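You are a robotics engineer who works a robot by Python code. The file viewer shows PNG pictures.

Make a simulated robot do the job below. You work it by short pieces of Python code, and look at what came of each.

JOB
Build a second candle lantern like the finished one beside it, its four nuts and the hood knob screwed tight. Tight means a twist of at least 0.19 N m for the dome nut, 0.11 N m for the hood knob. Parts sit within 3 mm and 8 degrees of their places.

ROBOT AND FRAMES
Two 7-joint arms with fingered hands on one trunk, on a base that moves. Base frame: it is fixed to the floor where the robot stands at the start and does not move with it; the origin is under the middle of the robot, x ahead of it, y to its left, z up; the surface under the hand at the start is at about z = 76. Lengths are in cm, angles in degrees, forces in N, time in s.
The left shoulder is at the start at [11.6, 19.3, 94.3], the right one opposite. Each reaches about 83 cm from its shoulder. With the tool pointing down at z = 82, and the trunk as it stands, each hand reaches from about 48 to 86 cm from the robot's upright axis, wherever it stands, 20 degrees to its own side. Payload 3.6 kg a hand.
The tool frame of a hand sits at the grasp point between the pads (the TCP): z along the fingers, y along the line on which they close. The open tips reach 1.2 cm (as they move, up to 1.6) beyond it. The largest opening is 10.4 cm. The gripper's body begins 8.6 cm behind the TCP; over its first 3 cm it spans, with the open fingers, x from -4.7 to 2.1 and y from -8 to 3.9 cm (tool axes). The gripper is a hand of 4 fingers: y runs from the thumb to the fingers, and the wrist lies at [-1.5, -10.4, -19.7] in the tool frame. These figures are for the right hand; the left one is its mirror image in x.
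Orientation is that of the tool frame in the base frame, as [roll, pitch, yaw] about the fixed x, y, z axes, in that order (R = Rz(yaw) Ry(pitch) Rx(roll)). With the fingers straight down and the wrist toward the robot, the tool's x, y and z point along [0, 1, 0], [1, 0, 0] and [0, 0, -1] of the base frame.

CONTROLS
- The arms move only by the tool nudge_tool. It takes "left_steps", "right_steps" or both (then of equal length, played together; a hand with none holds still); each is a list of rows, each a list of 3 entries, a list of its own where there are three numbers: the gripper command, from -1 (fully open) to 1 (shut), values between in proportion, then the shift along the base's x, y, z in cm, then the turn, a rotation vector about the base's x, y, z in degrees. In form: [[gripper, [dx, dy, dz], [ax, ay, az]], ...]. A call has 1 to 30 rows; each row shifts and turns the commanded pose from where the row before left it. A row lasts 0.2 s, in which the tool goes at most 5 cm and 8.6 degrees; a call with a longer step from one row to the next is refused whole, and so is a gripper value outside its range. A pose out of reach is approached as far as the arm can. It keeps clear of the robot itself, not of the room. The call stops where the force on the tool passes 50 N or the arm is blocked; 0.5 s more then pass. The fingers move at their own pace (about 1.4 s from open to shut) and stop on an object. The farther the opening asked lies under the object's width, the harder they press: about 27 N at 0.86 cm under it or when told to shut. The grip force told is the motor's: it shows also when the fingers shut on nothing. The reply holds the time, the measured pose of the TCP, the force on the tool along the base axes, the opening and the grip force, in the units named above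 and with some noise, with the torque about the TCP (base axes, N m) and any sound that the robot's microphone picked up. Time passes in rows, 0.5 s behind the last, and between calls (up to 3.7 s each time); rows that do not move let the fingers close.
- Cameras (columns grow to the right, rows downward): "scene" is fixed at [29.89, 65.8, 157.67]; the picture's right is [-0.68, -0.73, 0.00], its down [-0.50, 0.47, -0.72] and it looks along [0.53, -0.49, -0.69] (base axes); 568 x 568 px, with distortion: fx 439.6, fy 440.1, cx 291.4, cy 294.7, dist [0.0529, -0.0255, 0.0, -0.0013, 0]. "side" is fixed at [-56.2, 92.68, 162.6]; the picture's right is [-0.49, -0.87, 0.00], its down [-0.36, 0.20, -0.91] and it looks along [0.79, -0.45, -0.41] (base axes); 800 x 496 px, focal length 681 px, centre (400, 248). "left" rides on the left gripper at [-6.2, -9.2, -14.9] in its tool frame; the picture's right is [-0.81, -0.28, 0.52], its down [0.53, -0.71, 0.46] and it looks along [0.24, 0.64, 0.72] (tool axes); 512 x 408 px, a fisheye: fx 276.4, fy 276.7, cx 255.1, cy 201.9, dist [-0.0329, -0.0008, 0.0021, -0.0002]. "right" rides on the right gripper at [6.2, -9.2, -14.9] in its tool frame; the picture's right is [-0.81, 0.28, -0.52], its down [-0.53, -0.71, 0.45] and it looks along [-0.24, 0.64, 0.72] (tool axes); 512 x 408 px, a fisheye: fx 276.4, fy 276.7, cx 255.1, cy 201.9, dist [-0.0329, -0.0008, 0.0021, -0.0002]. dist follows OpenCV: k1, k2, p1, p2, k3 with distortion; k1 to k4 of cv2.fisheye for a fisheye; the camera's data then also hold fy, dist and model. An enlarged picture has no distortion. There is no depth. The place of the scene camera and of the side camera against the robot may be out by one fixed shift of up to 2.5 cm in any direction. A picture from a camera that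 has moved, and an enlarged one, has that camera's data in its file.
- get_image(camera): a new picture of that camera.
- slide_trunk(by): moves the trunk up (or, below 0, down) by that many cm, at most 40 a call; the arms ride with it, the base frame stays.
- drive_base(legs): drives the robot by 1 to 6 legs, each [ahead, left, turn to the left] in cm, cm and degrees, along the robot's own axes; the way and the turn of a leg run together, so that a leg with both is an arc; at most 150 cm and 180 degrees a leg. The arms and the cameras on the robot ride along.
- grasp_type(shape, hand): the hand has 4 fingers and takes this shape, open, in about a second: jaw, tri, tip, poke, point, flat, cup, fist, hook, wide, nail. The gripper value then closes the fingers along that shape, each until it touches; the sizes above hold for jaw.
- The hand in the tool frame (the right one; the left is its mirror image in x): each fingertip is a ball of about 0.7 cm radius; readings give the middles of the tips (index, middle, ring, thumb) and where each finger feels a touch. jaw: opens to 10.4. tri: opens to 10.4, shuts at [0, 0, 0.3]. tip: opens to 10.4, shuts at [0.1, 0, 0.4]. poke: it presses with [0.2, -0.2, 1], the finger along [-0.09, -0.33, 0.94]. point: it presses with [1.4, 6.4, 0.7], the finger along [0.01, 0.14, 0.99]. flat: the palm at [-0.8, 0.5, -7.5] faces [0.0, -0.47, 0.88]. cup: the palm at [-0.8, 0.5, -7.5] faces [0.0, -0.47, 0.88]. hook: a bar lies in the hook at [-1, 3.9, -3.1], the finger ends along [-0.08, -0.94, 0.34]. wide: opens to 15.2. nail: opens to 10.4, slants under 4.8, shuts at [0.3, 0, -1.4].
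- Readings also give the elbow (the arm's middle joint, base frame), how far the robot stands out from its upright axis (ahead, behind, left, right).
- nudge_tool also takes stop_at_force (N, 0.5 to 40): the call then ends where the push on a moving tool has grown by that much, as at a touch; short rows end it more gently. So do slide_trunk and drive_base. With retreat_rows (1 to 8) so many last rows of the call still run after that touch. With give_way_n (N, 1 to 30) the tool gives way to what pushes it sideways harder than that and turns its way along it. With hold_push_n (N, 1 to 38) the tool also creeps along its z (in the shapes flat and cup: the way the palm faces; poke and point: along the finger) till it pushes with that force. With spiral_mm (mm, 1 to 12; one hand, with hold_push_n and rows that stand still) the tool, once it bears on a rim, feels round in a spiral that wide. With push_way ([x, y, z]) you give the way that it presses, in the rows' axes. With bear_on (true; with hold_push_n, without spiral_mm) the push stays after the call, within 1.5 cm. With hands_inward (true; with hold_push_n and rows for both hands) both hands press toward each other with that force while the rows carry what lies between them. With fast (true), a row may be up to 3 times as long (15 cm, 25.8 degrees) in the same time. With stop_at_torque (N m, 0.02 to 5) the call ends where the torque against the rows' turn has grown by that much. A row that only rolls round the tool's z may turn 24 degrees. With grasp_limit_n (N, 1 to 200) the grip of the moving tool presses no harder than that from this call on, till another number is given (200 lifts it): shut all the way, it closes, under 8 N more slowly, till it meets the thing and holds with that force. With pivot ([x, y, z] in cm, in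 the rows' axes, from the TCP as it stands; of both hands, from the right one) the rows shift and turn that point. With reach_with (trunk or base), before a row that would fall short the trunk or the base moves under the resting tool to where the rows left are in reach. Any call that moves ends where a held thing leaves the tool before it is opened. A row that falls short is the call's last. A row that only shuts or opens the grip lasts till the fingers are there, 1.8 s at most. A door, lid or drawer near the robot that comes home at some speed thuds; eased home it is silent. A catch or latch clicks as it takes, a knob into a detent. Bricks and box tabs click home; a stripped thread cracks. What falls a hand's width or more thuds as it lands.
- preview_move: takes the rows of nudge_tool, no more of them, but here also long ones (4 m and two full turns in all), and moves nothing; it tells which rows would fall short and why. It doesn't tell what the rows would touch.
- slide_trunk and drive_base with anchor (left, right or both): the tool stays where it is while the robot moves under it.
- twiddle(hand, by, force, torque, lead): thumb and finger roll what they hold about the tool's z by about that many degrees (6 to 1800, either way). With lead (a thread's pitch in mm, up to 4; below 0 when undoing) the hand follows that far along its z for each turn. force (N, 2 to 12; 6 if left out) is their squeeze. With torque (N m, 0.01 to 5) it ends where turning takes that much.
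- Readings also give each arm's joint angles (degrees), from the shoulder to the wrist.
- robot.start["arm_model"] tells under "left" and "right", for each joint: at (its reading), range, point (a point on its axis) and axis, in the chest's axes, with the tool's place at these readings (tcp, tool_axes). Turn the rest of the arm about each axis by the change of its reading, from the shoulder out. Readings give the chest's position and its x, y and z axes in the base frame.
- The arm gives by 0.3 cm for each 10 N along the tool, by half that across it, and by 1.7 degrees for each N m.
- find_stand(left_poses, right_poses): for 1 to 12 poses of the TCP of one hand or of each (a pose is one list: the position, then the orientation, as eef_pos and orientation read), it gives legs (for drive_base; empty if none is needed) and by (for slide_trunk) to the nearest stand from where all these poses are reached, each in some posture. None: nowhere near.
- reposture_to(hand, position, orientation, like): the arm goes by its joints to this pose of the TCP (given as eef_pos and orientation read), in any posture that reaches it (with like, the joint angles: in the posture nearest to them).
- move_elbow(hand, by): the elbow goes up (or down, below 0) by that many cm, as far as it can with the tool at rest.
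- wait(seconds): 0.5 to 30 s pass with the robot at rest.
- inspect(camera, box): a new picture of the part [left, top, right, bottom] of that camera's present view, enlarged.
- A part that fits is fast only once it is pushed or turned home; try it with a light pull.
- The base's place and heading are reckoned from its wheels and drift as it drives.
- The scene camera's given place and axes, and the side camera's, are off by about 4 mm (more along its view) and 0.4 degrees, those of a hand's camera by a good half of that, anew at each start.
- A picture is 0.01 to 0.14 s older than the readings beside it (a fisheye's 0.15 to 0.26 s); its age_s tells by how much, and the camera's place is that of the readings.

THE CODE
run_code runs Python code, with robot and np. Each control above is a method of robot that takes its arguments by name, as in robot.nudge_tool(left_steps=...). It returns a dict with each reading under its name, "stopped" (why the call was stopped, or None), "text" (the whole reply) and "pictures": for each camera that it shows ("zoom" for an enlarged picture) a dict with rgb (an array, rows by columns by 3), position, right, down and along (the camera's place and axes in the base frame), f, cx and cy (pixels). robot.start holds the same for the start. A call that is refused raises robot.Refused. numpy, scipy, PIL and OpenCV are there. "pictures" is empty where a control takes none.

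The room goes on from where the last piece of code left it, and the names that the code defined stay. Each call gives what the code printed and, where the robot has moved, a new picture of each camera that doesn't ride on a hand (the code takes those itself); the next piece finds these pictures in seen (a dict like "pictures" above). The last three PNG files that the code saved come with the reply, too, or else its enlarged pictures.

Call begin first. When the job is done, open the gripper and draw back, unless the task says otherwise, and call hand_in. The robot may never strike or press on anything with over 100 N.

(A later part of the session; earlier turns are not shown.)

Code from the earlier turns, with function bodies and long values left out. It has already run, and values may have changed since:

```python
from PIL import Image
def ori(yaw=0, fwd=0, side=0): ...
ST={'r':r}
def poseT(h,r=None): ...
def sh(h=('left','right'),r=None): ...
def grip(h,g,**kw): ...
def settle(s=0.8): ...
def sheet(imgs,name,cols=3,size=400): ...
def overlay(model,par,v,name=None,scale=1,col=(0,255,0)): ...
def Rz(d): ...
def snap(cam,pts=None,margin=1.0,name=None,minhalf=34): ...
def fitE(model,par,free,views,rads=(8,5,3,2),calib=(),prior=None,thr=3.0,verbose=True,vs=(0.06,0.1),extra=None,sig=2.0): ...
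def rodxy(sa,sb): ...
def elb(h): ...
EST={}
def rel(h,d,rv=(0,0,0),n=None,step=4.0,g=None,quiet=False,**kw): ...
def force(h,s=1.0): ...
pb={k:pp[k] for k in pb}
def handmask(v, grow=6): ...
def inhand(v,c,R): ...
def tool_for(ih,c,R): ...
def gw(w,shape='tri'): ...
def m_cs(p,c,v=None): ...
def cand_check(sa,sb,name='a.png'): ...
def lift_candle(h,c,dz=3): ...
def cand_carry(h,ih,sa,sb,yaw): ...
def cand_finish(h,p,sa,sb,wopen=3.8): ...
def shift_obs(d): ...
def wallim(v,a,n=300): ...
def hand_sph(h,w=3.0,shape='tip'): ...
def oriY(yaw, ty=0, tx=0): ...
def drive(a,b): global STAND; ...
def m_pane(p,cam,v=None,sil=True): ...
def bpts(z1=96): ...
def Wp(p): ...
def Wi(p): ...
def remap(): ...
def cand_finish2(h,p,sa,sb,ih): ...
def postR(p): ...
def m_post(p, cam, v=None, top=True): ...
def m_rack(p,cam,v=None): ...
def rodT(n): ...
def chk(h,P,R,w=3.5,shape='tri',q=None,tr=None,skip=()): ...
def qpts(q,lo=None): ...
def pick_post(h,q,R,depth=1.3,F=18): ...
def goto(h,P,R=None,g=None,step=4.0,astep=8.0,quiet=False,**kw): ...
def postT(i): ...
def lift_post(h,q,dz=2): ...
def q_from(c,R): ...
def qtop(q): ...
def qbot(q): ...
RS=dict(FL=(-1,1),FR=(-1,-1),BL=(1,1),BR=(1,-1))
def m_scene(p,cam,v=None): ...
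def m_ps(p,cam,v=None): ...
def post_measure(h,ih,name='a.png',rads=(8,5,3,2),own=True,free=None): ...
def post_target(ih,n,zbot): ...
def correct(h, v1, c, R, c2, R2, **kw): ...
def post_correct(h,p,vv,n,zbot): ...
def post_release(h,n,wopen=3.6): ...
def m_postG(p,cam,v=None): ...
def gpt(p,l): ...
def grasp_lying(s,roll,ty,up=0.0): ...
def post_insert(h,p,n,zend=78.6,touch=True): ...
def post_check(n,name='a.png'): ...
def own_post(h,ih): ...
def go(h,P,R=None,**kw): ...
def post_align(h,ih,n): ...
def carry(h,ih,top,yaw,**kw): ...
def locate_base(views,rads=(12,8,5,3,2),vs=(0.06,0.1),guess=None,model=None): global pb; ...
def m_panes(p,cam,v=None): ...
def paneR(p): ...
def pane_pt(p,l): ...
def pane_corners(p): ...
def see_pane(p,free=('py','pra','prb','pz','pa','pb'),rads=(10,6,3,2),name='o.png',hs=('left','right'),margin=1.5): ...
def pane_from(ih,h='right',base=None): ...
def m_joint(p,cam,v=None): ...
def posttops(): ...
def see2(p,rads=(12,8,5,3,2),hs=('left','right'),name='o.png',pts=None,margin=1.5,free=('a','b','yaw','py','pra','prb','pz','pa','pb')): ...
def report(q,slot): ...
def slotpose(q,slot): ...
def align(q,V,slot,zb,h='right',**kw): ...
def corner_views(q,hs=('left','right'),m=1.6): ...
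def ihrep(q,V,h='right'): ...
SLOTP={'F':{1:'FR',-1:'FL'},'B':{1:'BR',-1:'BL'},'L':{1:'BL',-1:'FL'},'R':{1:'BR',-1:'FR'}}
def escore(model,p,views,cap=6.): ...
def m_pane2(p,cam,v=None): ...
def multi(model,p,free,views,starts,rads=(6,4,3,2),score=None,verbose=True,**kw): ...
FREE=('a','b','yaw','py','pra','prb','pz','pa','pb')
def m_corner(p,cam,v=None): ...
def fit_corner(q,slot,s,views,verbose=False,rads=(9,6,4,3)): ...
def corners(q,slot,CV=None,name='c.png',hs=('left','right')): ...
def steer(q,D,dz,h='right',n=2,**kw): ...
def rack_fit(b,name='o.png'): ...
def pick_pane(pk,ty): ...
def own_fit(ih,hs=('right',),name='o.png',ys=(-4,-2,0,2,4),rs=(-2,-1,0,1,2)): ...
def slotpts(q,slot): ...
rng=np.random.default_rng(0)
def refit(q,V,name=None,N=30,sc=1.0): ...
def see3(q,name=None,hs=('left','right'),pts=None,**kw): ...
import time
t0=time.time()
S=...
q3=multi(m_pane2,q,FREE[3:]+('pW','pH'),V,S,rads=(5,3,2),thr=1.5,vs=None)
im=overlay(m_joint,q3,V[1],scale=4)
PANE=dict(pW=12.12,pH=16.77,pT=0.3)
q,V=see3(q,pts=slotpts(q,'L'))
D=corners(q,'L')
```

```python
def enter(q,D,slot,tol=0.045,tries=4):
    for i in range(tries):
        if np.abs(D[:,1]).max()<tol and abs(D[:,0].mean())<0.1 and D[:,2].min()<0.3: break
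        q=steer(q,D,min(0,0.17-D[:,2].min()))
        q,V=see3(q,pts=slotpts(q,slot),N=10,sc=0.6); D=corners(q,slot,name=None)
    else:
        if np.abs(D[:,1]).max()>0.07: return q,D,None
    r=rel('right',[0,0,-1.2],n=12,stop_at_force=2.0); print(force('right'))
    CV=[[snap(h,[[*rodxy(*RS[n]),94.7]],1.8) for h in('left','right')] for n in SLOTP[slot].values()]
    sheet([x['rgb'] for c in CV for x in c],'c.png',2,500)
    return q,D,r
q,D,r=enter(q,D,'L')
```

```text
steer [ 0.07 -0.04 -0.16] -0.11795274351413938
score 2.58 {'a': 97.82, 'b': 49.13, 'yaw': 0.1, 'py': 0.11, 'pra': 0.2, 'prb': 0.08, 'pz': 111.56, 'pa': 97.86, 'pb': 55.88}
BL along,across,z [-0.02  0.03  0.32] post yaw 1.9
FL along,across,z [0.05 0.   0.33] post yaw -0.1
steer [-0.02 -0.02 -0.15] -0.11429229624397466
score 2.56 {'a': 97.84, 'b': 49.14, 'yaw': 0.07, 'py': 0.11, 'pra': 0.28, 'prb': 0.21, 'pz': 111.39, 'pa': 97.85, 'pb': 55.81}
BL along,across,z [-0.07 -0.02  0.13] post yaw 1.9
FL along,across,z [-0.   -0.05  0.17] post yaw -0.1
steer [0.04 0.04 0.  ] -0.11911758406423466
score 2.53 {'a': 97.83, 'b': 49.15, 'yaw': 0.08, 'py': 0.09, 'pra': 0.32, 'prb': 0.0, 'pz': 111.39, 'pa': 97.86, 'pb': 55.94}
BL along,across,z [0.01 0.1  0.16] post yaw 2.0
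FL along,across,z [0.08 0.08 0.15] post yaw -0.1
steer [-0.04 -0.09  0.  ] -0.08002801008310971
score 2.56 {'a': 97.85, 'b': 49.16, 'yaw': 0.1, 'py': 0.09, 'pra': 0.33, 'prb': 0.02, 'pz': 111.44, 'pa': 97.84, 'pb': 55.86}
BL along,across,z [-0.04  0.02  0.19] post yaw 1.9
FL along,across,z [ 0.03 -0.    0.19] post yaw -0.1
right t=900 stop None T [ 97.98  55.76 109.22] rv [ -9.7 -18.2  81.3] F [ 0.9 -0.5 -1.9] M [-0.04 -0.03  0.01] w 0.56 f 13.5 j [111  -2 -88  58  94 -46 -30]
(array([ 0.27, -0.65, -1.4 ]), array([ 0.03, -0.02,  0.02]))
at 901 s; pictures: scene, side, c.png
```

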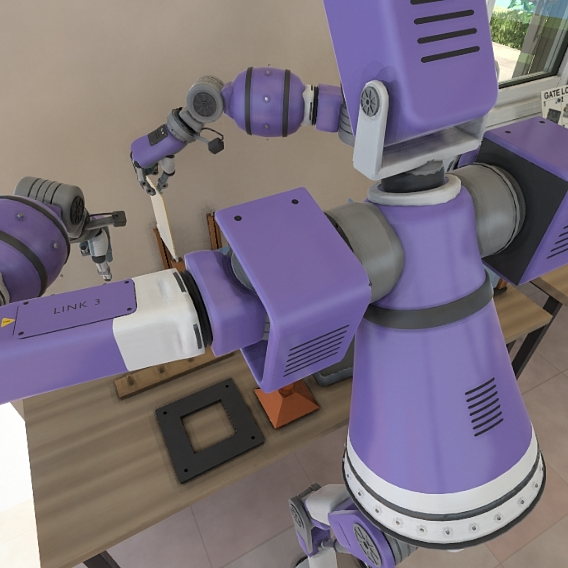

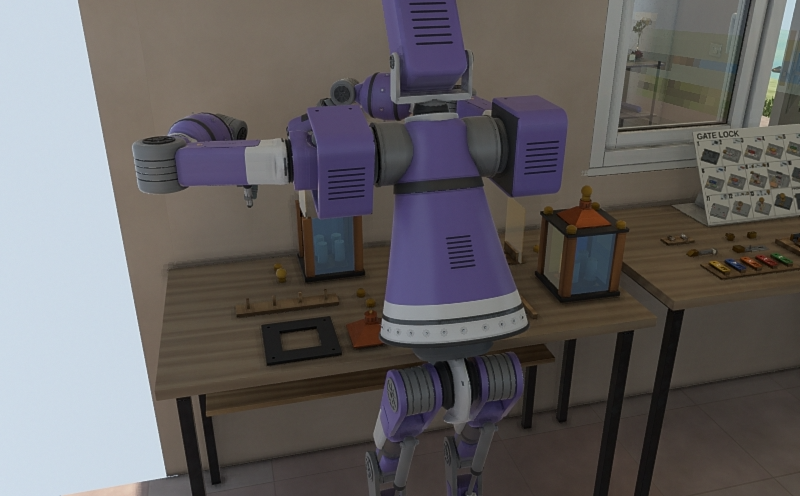

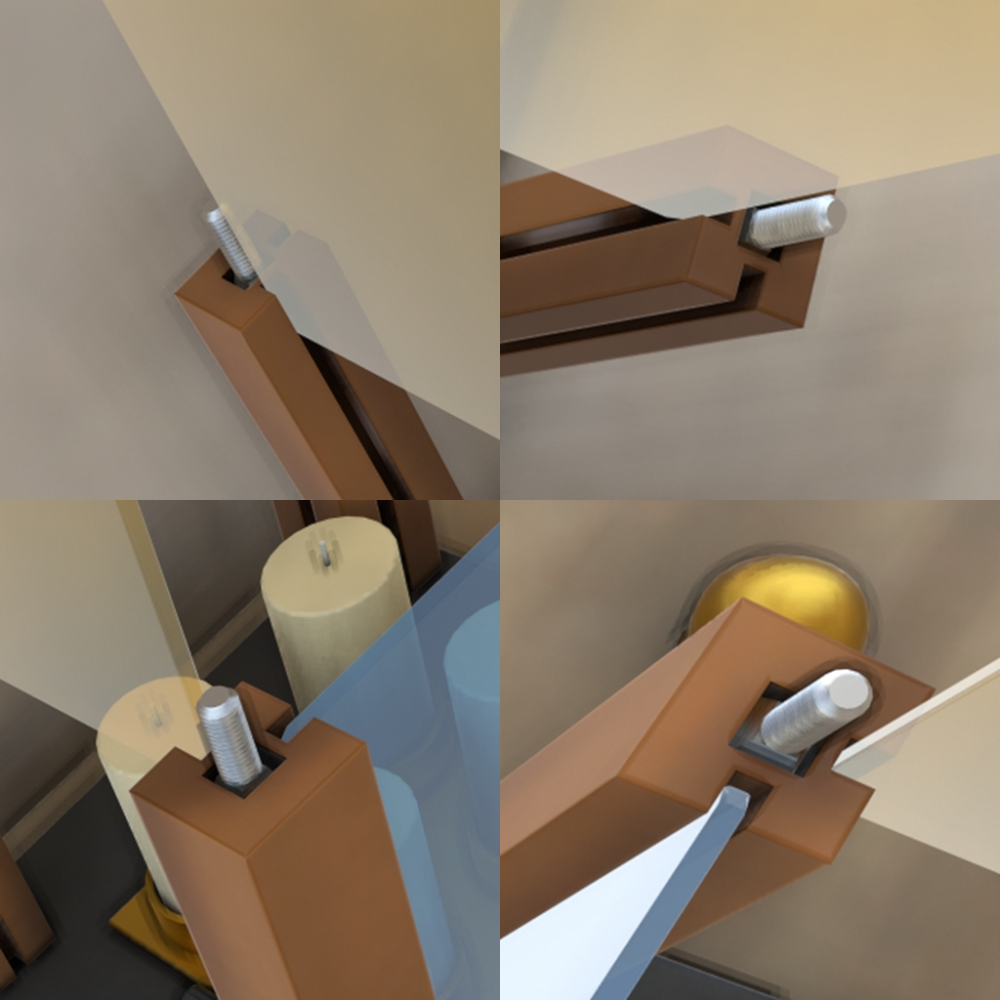

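```python
def slide_home(q,slot,w=1.8):
    c,yaw=slotpose(q,slot); ztop=q['pz']-1.2; z0=EST['right'][0][2]; zend=z0-(ztop-94.28)
    Pend=EST['right'][0].copy(); Pend[2]=zend; print('end check',chk('right',Pend,EST['right'][1],w,'tip'))
    d=c[:2]-np.array([q['pa'],q['pb']])
    r=rel('right',[d[0],d[1],-4],n=10,stop_at_force=3.5)
    if r['stopped']: return
    dz=EST['right'][0][2]-zend-0.6
    r=rel('right',[0,0,-dz],n=25,stop_at_force=3.5)
    if r['stopped']: return
    r=rel('right',[0,0,-1.1],n=11,stop_at_force=2.5); print(force('right'),'z expected',zend)
    if r['stopped'] and poseT('right')[0][2]<zend+0.3:
        grip('right',gw(w)); settle(0.5)
        rel('right',[0,0,8],step=1.5)
        pts=np.vstack([posttops(),posttops()-[0,0,17]])
        V=[snap(h,pts,1.5) for h in('left','right')]
        sheet([x['rgb'] for x in V],'o.png',2,700)
slide_home(q,'L')
```

```text
end check (0.0, [96, -5, -93, 50, 90, -34, -39], [(3.2, 'rodFL', 8), (3.3, 'rodBL', 31), (6.8, 'cb', 23)])
right t=904 stop None T [ 98.09  55.83 105.33] rv [ -9.7 -18.2  81.3] F [-0.5 -0.9 -1.4] M [ 0.    0.   -0.03] w 0.56 f 14.4 j [107  -1 -89  59  91 -43 -30]
right t=909 stop None T [98.04 55.73 93.74] rv [ -9.6 -18.3  81.2] F [ 1.4 -0.4 -1.3] M [ 0.02 -0.03 -0.03] w 0.45 f 14.0 j [ 96  -4 -94  51  91 -34 -38]
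right t=911 stop stopped in row 7 (right hand): the force on the tool changed by as much as was asked; the commanded pose now lies on the row's line, as far along as the tool got T [97.99 55.87 93.29] rv [ -9.7 -18.2  81.3] F [1.6 0.3 0.6] M [-0.04 -0.01 -0.03] w 0.45 f 13.6 j [ 96  -5 -93  50  91 -33 -39]
(array([ 1.68, -0.5 ,  0.7 ]), array([ 0.01,  0.03, -0.04])) z expected 93.29735108159635
right t=916 stop None T [ 97.98  55.78 101.59] rv [ -9.7 -18.2  81.3] F [-1.2 -0.3  0.4] M [-0.02  0.01  0.  ] w 2.1 f 0.1 j [104  -2 -90  58  90 -40 -31]
at 916 s; pictures: scene, side, o.png
```

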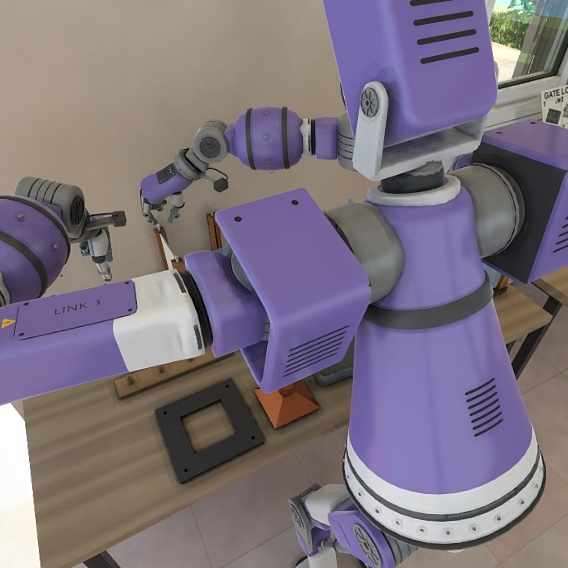

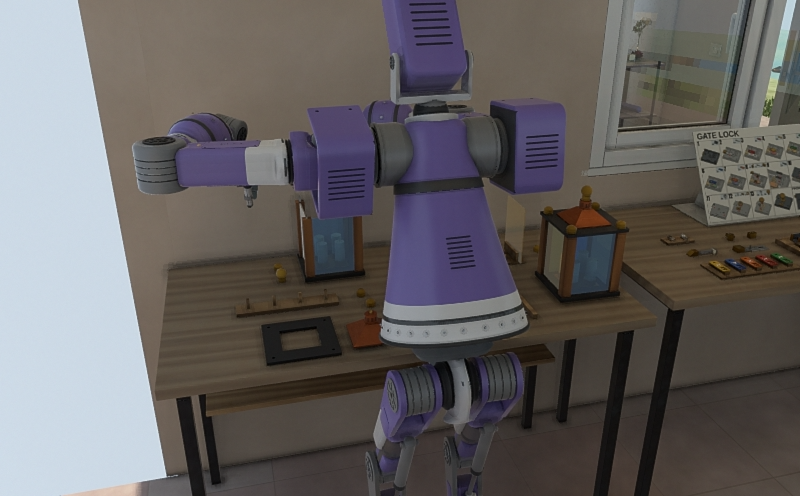

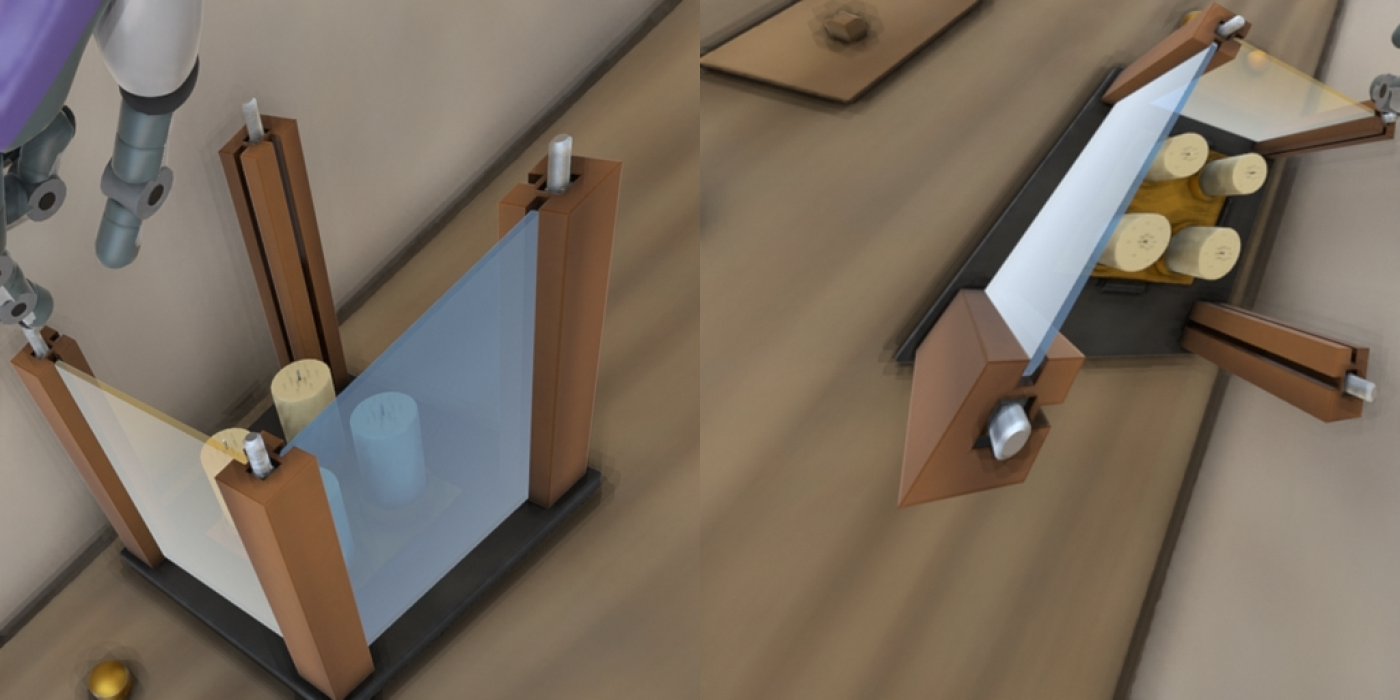

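```python
go('right',[96,48,108],None)
go('right',[92,28,108],oriY(85,-10)); go('right',[90,12,106],oriY(85,-8),g=gw(2.6)); go('right',[90.0,-4.2,104],oriY(85,-8)); print(elb('right'))
print(chk('right',[90.0,-4.2,92.1],oriY(85,-8),2.6,'tip',skip=('panes',)))
go('right',[90.0,-4.2,97],oriY(85,-8)); settle(); sh('right'); print(elb('right'))
print(chk('left',[84,60,104],ori(-20),3.8,'tip'))
pk=rack_fit(-4.15)
```

```text
[ 59.49 -10.44 123.27]
(0.0, [90, 61, -83, 58, 127, -72, -103], [(3.6, 'modeltop', 36), (9.0, 'modelhood', 0), (9.1, 'model', 0)])
right t=923 stop None T [90.08 -4.15 96.94] rv [-6.6 -5.9 84.7] F [ 0.6 -0.4 -0.2] M [ 0.02 -0.    0.01] w 2.68 f 0.0 j [ 96  64 -84  60 126 -76 -99]
[ 59.91  -9.79 121.26]
(0.0, [123, 78, -106, 127, 69, -54, 37], [(7.6, 'rodFL', 24), (16.7, 'rodFR', 24), (17.6, 'rodBL', 25)])
score 3.12 {'pa': 89.86, 'pb': -4.09, 'py': -0.75, 'pra': -0.07}
at 923 s; pictures: scene, side, o.png
```

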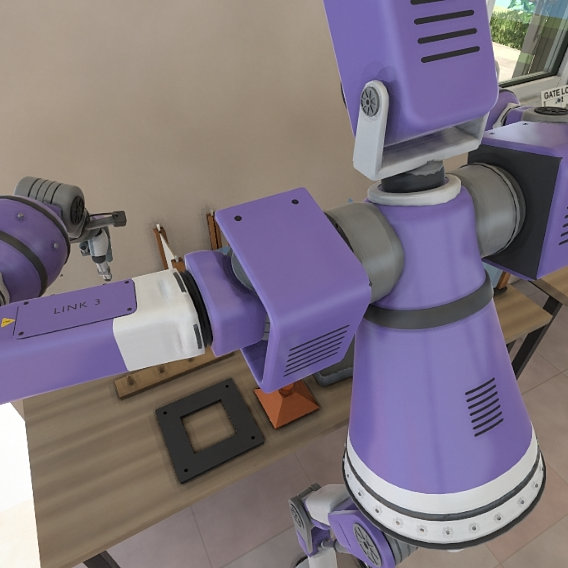

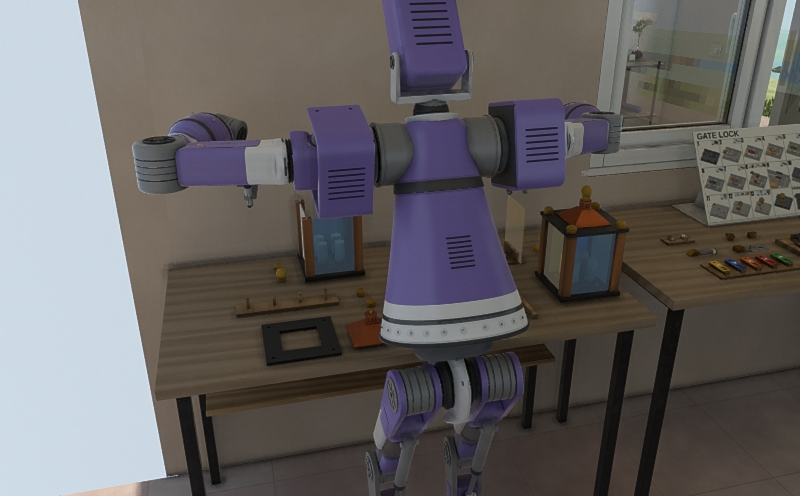

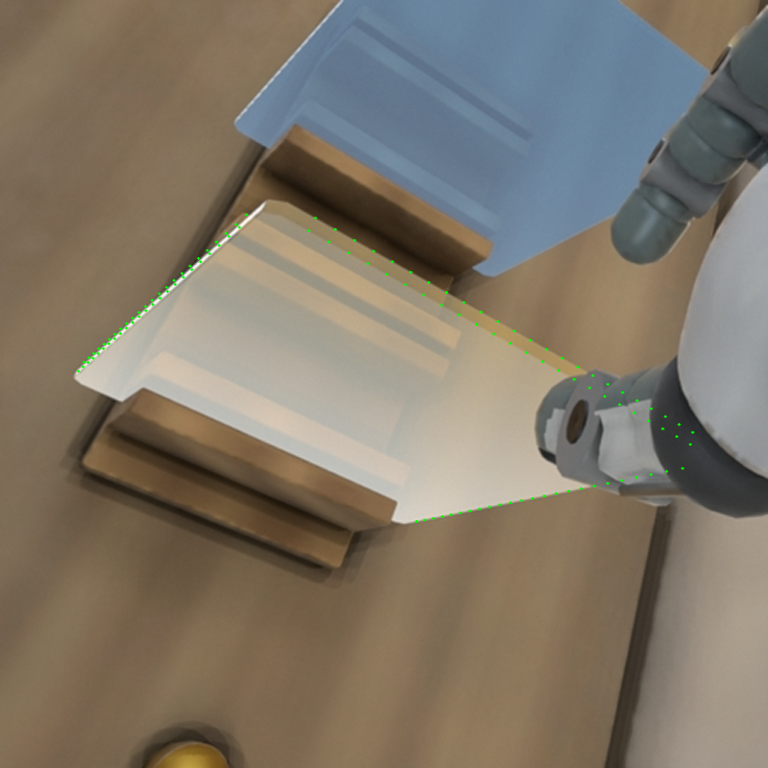

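```python
def pick_pane(pk,ty,z=92.15):
    R=oriY(85+pk['py'],ty); P=np.array([pk['pa'],pk['pb'],z]); off=R@np.array([0.08,0.12,0.37]); P[:2]-=off[:2]
    go('right',P+[0,0,3],R); go('right',P,R,step=1,stop_at_force=4)
    grip('right',gw(1.0)); grip('right',1,grasp_limit_n=14); settle(); sh('right'); print(elb('right'),ST['r']['right_touch'])
    own=snap('right'); ih=inhand(own,[pk['pa'],pk['pb'],pk['pz']],paneR(pk))
    r=rel('right',[0,0,5],step=0.5,quiet=True,stop_at_force=6); print(r['stopped'],force('right'),ST['r']['right_touch'])
    return ih
def own_fit(ih,name='o.png'):
    p=pane_from(ih); V=[handmask(snap('right',pane_corners(p),2.0))]
    S=[dict(pra=x,py=y,prb=z) for x in(-4,-2.5,-1,0.5) for y in(-12,-8,-4,-2,0,2,4,8) for z in(-1,1)]
    p=multi(m_pane2,p,['pa','pb','pz','py','pra','prb'],V,S,rads=(10,6,4,3,2),thr=2,prior=dict(pa=0.2,pb=0.1,pz=0.1,py=3,pra=3,prb=2),vs=None)
    if name: overlay(m_pane2,p,V[0],name,scale=1.5)
    return inhand(V[0],[p['pa'],p['pb'],p['pz']],paneR(p))
ihp=pick_pane(pk,-8)
rel('right',[0,0,15],step=1,quiet=True,stop_at_force=5); settle(); sh('right')
ihp=own_fit(ihp); print(ihp[0])
go('left',[84,60,104],ori(-20))
```

```text
right t=928 stop None T [89.89 -4.24 91.93] rv [-6.7 -5.8 84.3] F [-0.5 -0.   0.2] M [-0.01 -0.03  0.  ] w 0.0 f 13.5 j [  89   61  -83   57  127  -72 -103]
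[ 60.16  -9.05 119.  ] [[0.07, 0.21, 0.39], None, None, [-0.02, -0.1, 0.3]]
None (array([-1.12,  0.33, -1.7 ]), array([-0.03, -0.01, -0.01])) [[0.06, 0.23, 0.38], None, None, [0.03, -0.17, 0.36]]
right t=939 stop None T [ 89.92  -4.21 112.14] rv [-6.7 -5.8 84.3] F [ 0.1  0.8 -1.2] M [-0.02 -0.03  0.01] w 0.0 f 14.1 j [112  64 -79  62 121 -92 -86]
score 3.14 {'pa': 89.95, 'pb': -4.1, 'pz': 113.62, 'py': -0.22, 'pra': -1.41, 'prb': -0.43}
[-0.21  0.04 -1.51]
at 940 s; pictures: scene, side, o.png
```

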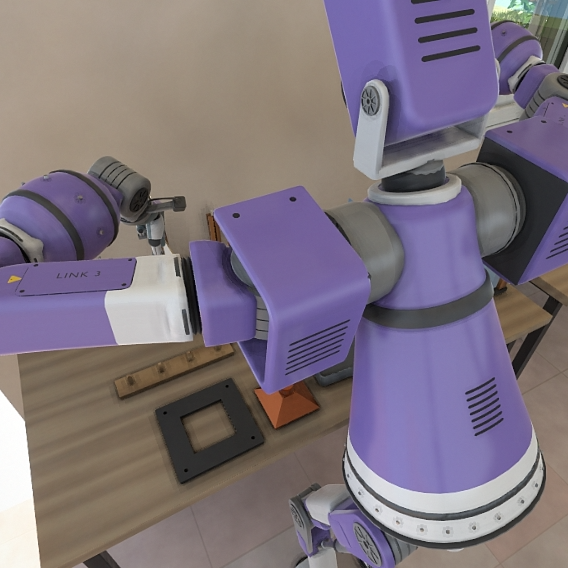

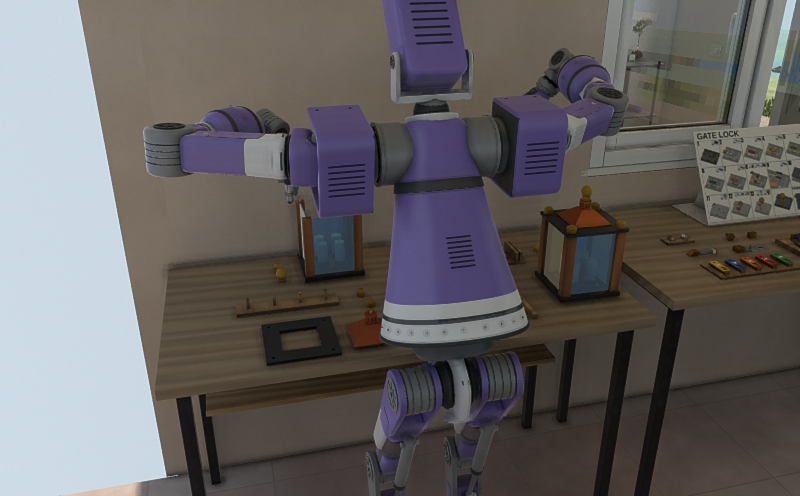

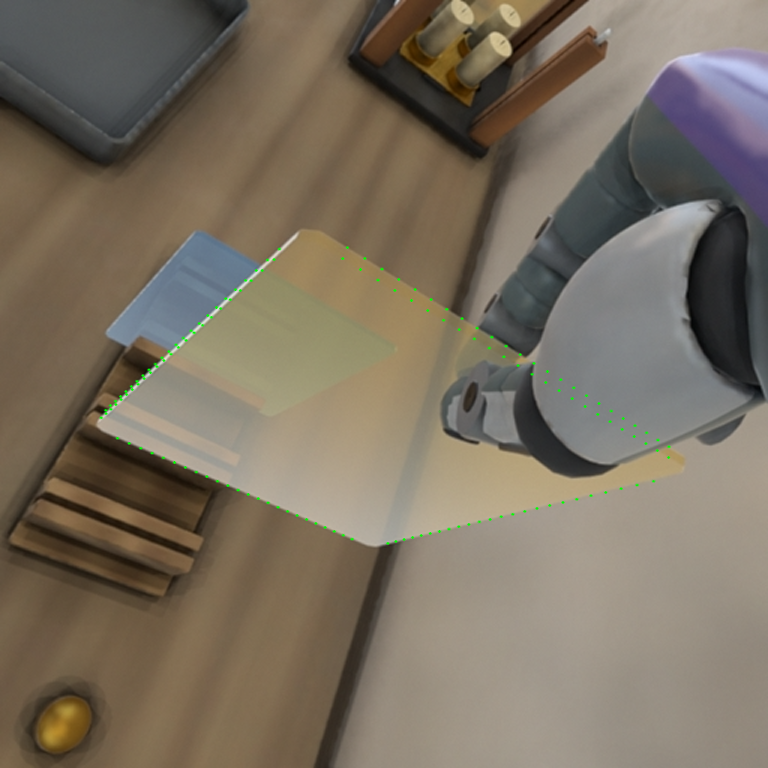

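```python
for top in ([90,15,114.6],[94,30,114.6],[97.85,42.3,114.4]):
    P,R=tool_for(ihp,top,Rz(0)); print(chk('right',P,R,0.3,'tip'))
    carry('right',ihp,top,0,step=1.2,astep=3.0)
settle(1.0); sh('right')
q=pane_from(ihp)
q,V=see3(q,'o.png',pts=slotpts(q,'R'),sc=1.5); report(q,'R'); ihrep(q,V)
```

```text
(0.0, [113, 58, -80, 90, 118, -74, -55], [(15.3, 'modeltop', 39), (15.7, 'wall', 11), (18.8, 'panes', 23)])
(0.0, [116, 36, -84, 83, 112, -66, -42], [(11.8, 'wall', 11), (18.7, 'rodFR', 24), (19.8, 'modeltop', 39)])
(0.01, [116, 13, -84, 61, 110, -64, -42], [(8.1, 'wall', 11), (16.5, 'rodBR', 24), (16.5, 'rodFR', 24)])
right t=950 stop None T [ 97.71  42.17 113.12] rv [-5.3 -6.4 84.6] F [ 0.4 -0.2 -1.3] M [-0.   -0.03 -0.02] w 0.0 f 13.4 j [115  14 -84  62 110 -64 -42]
score 2.47 {'a': 97.77, 'b': 49.18, 'yaw': 0.28, 'py': -1.53, 'pra': -2.06, 'prb': -0.11, 'pz': 114.37, 'pa': 97.75, 'pb': 42.29}
(1, 1) along -0.05 across -0.89 z 97.62
(-1, 1) along -0.04 across -0.51 z 97.60
(0, 0) along -0.06 across -0.09 z 114.37
ih [-0.19  0.17 -1.39] [ 2.21 -0.29  1.48] tool [ 97.73  42.15 112.96] [-5.24 -6.4  84.6 ] EST [ 97.81  42.26 112.89] [-5.22 -6.41 84.29]
at 950 s; pictures: scene, side, o.png
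```

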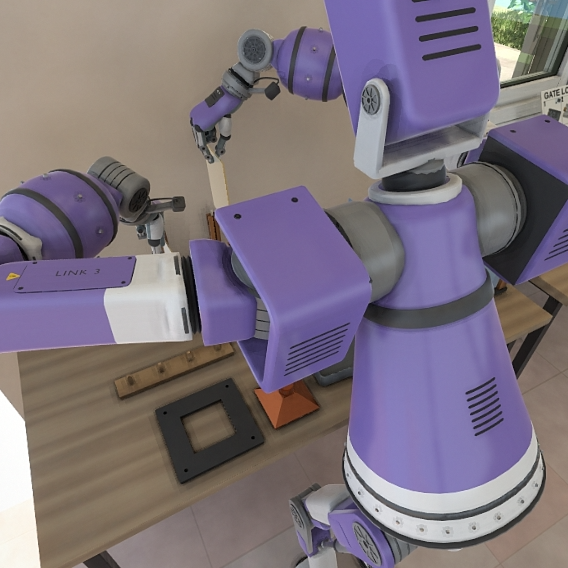

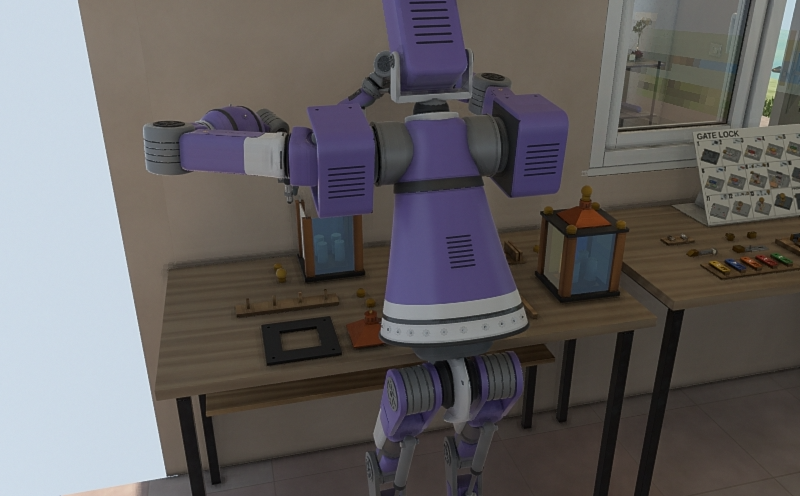

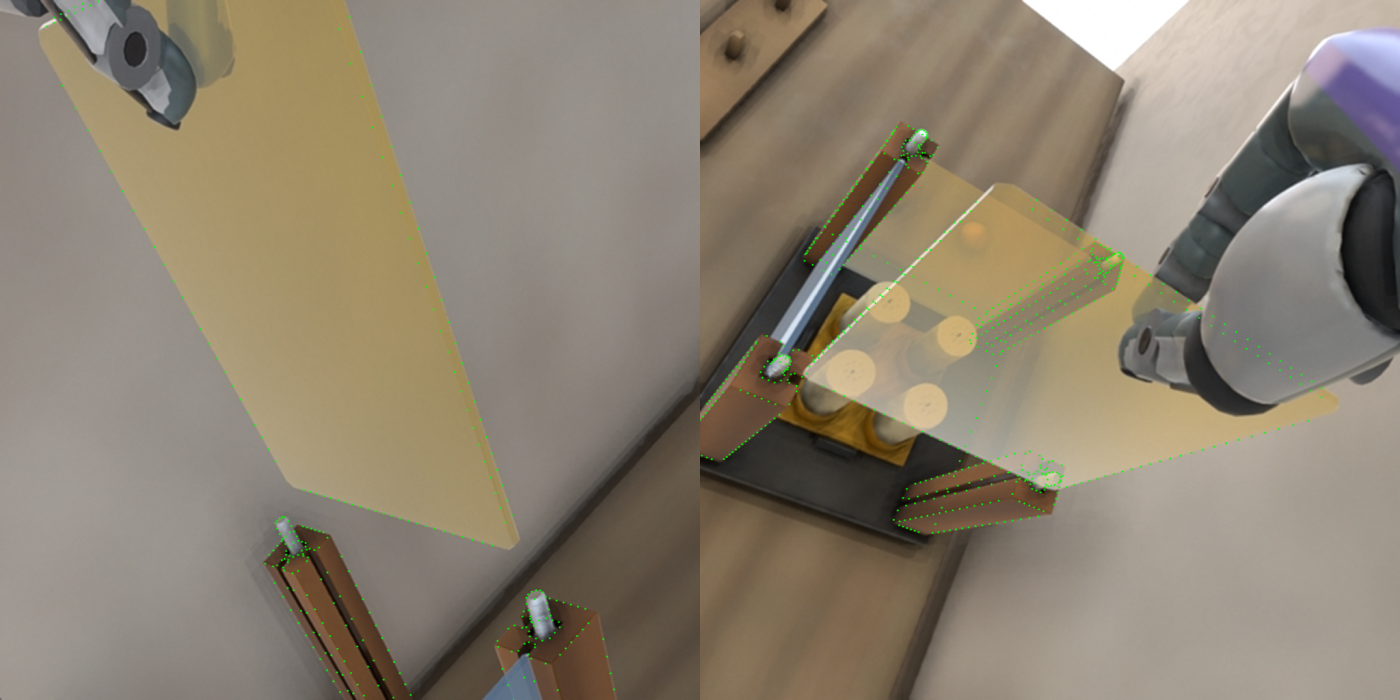

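```python
q=align(q,V,'R',96.6); q,V=see3(q,pts=slotpts(q,'R')); report(q,'R'); ihrep(q,V)
q=align(q,V,'R',95.0); q,V=see3(q,pts=slotpts(q,'R')); report(q,'R'); ihrep(q,V)
D=corners(q,'R',name='c0.png')
q,D,r=enter(q,D,'R',tries=6)
```

```text
correct [ 0.06  0.14 -1.  ] [2.07 0.09 1.82]
score 2.40 {'a': 97.79, 'b': 49.09, 'yaw': 0.23, 'py': -0.05, 'pra': -0.5, 'prb': 0.46, 'pz': 113.38, 'pa': 97.85, 'pb': 42.33}
(1, 1) along -0.10 across -0.14 z 96.57
(-1, 1) along -0.10 across -0.09 z 96.66
(0, 0) along 0.03 across 0.03 z 113.38
ih [-0.2   0.17 -1.43] [2.45 0.04 1.41] tool [ 97.83  42.23 111.93] [-3.58 -7.65 85.91] EST [ 97.88  42.35 111.9 ] [-3.41 -7.91 85.96]
correct [-0.02 -0.02 -1.61] [ 0.5  -0.46  0.27]
score 2.45 {'a': 97.83, 'b': 49.15, 'yaw': 0.23, 'py': 0.37, 'pra': 0.18, 'prb': -0.12, 'pz': 111.78, 'pa': 97.95, 'pb': 42.38}
(1, 1) along 0.12 across 0.10 z 95.02
(-1, 1) along 0.12 across 0.07 z 95.00
(0, 0) along 0.09 across 0.03 z 111.78
ih [-0.19  0.16 -1.44] [ 2.47 -0.18  1.34] tool [ 97.94  42.32 110.32] [-3.25 -8.5  86.21] EST [ 97.91  42.34 110.3 ] [-3.3  -8.67 86.16]
BR along,across,z [0.12 0.09 0.53] post yaw -0.7
FR along,across,z [0.15 0.06 0.46] post yaw 1.0
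steer [-0.13 -0.08 -0.29] -0.16356540411653964
score 2.59 {'a': 97.82, 'b': 49.14, 'yaw': 0.22, 'py': 0.35, 'pra': 0.34, 'prb': 0.17, 'pz': 111.53, 'pa': 97.8, 'pb': 42.29}
BR along,across,z [-0.09  0.05  0.27] post yaw -0.7
FR along,across,z [-0.06  0.03  0.26] post yaw 1.0
steer [ 0.08 -0.04 -0.09] -0.1168536197618083
score 2.52 {'a': 97.78, 'b': 49.16, 'yaw': 0.23, 'py': 0.33, 'pra': 0.32, 'prb': 0.03, 'pz': 111.43, 'pa': 97.78, 'pb': 42.32}
BR along,across,z [-0.03  0.05  0.18] post yaw -0.6
FR along,across,z [-0.    0.03  0.14] post yaw 1.0
steer [ 0.02 -0.04  0.  ] -0.12196276437896095
score 2.54 {'a': 97.84, 'b': 49.16, 'yaw': 0.28, 'py': 0.38, 'pra': 0.31, 'prb': 0.15, 'pz': 111.37, 'pa': 97.83, 'pb': 42.22}
BR along,across,z [-0.08 -0.05  0.12] post yaw -0.5
FR along,across,z [-0.05 -0.08  0.09] post yaw 1.1
steer [0.06 0.06 0.  ] -0.14610797209964307
score 2.50 {'a': 97.83, 'b': 49.14, 'yaw': 0.25, 'py': 0.83, 'pra': -2.08, 'prb': -0.45, 'pz': 111.34, 'pa': 97.99, 'pb': 42.35}
BR along,across,z [ 0.29 -0.54  0.13] post yaw -0.7
FR along,across,z [ 0.29 -0.68 -0.01] post yaw 1.0
steer [-0.3   0.61  0.  ] -0.6573048955934235
score 2.47 {'a': 97.79, 'b': 49.18, 'yaw': 0.27, 'py': 0.28, 'pra': -1.88, 'prb': -0.51, 'pz': 111.35, 'pa': 97.63, 'pb': 42.96}
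BR along,across,z [-0.05  0.02  0.16] post yaw -0.6
FR along,across,z [-0.02  0.02  0.03] post yaw 0.9
right t=963 stop None T [ 97.63  42.7  108.65] rv [-3.2 -8.6 85.1] F [ 0.   0.  -1.7] M [0.02 0.03 0.04] w 0.0 f 13.9 j [111  15 -85  65 109 -59 -44]
(array([ 1.86,  0.38, -1.4 ]), array([ 0.01, -0.02, -0.03]))
at 964 s; pictures: scene, side, c0.png, c.png
```

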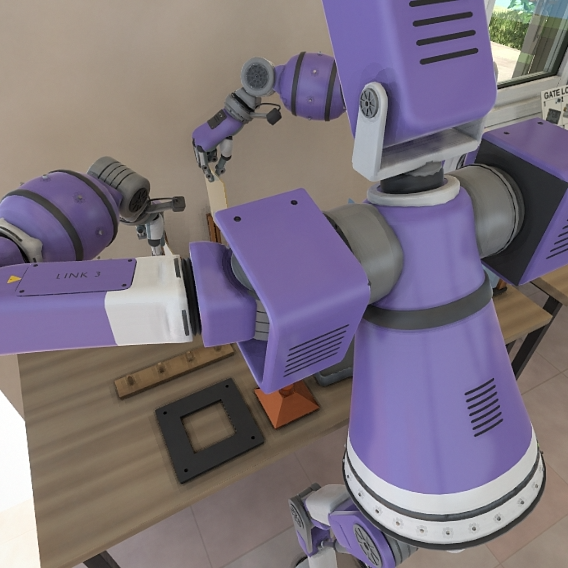

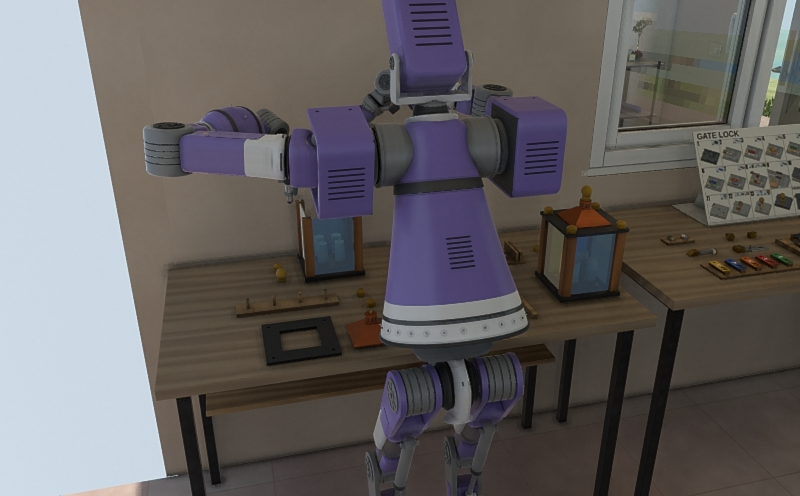

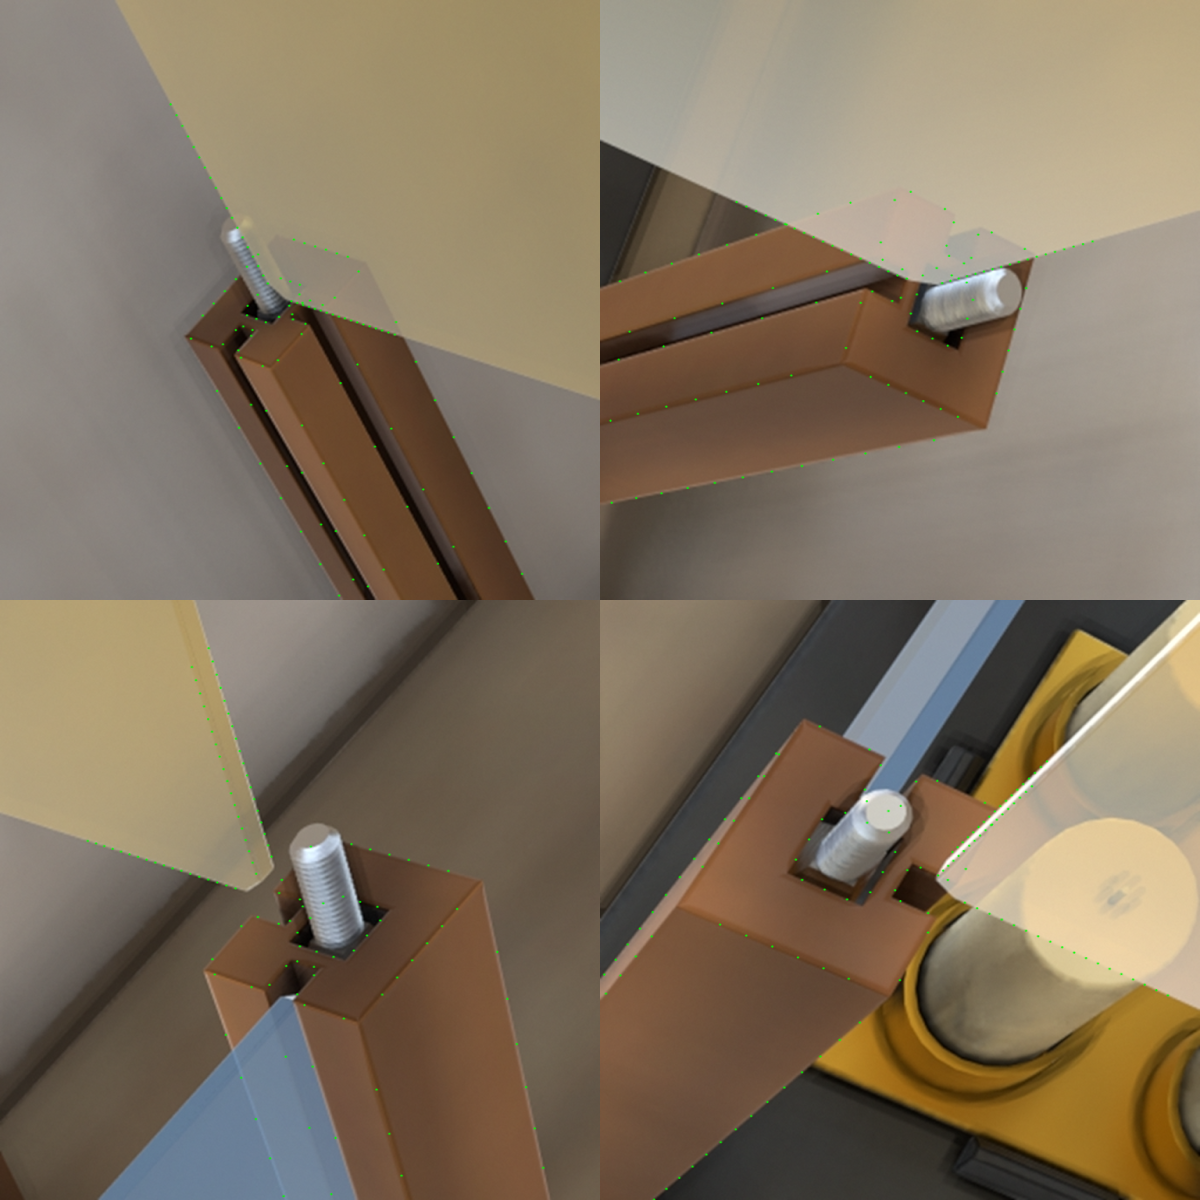

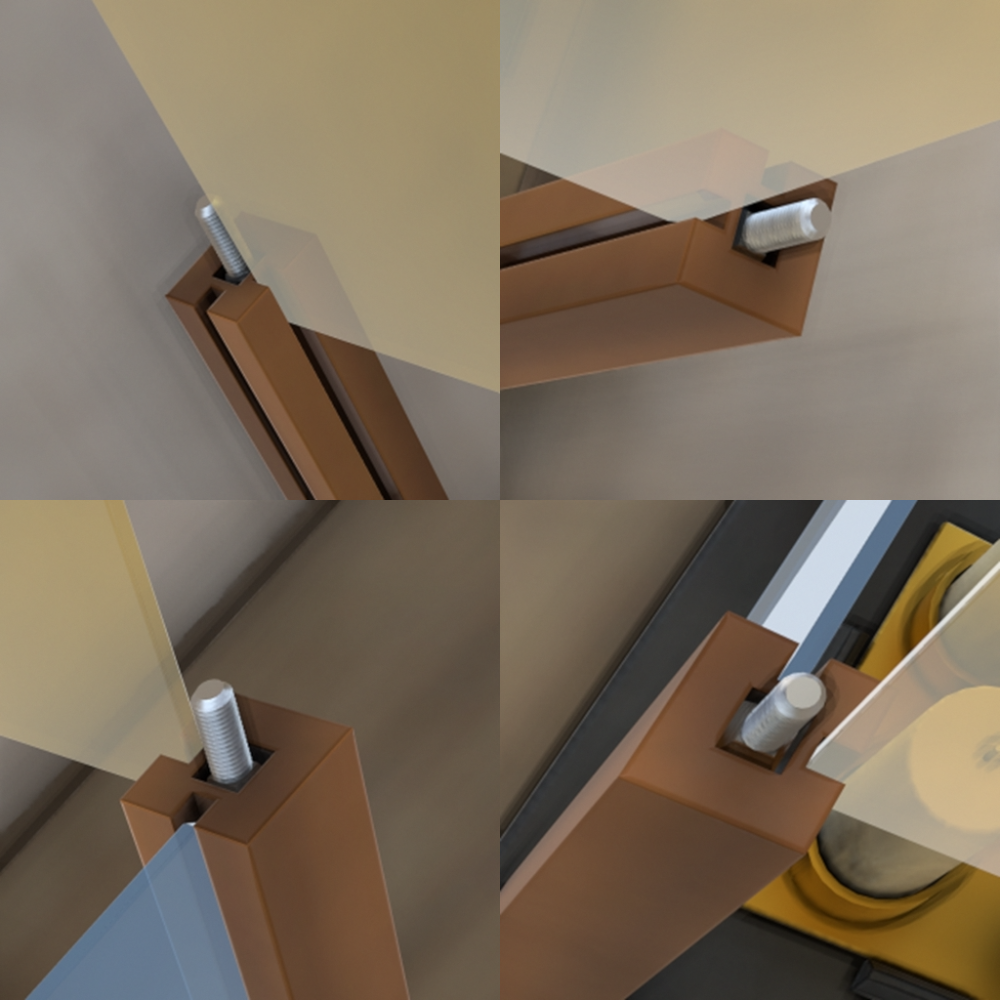

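```python
c,_=slotpose(q,'R'); d=c[:2]-np.array([q['pa'],q['pb']]); print(d)
r=rel('right',[d[0],d[1],-1.0],[1.8,0.5,0],n=6,stop_at_force=3.5)
q=dict(q,pa=c[0],pb=c[1],pz=q['pz']-1.0)
if not r['stopped']: slide_home(q,'R')
```

```text
[ 0.19 -0.58]
right t=966 stop None T [ 97.83  42.21 107.74] rv [-1.9 -9.2 85. ] F [ 0.  -0.1 -1.4] M [ 0.04 -0.04  0.  ] w 0.0 f 13.5 j [109  16 -84  65 110 -58 -45]
end check (0.0, [94, 13, -87, 57, 107, -48, -57], [(2.7, 'rodBR', 31), (4.0, 'rodFR', 8), (6.7, 'cb', 24)])
right t=968 stop None T [ 97.9   42.2  103.61] rv [-1.5 -9.4 84.9] F [-0.1  0.2 -1.2] M [ 0.03 -0.    0.02] w 0.0 f 14.0 j [105  16 -86  65 109 -54 -48]
right t=974 stop None T [97.83 42.35 93.47] rv [-1.5 -9.4 85. ] F [ 1.3 -0.4 -1.1] M [-0.02  0.    0.03] w 0.0 f 14.3 j [ 95  14 -88  58 108 -48 -56]
right t=976 stop stopped in row 9 (right hand): the force on the tool changed by as much as was asked; the commanded pose now lies on the row's line, as far along as the tool got T [97.71 42.22 92.99] rv [-1.5 -9.4 84.9] F [ 0.4 -0.5  0.9] M [-0.02  0.   -0.02] w 0.0 f 14.1 j [ 94  13 -87  58 108 -48 -57]
(array([0.48, 0.13, 0.3 ]), array([-0.05, -0.02,  0.  ])) z expected 92.87870205730971
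right t=981 stop None T [ 97.82  42.15 100.82] rv [-1.5 -9.4 84.9] F [ 0.6 -0.2  0.6] M [-0.    0.01  0.03] w 1.89 f 0.1 j [102  16 -86  64 108 -52 -50]
at 981 s; pictures: scene, side, o.png
```

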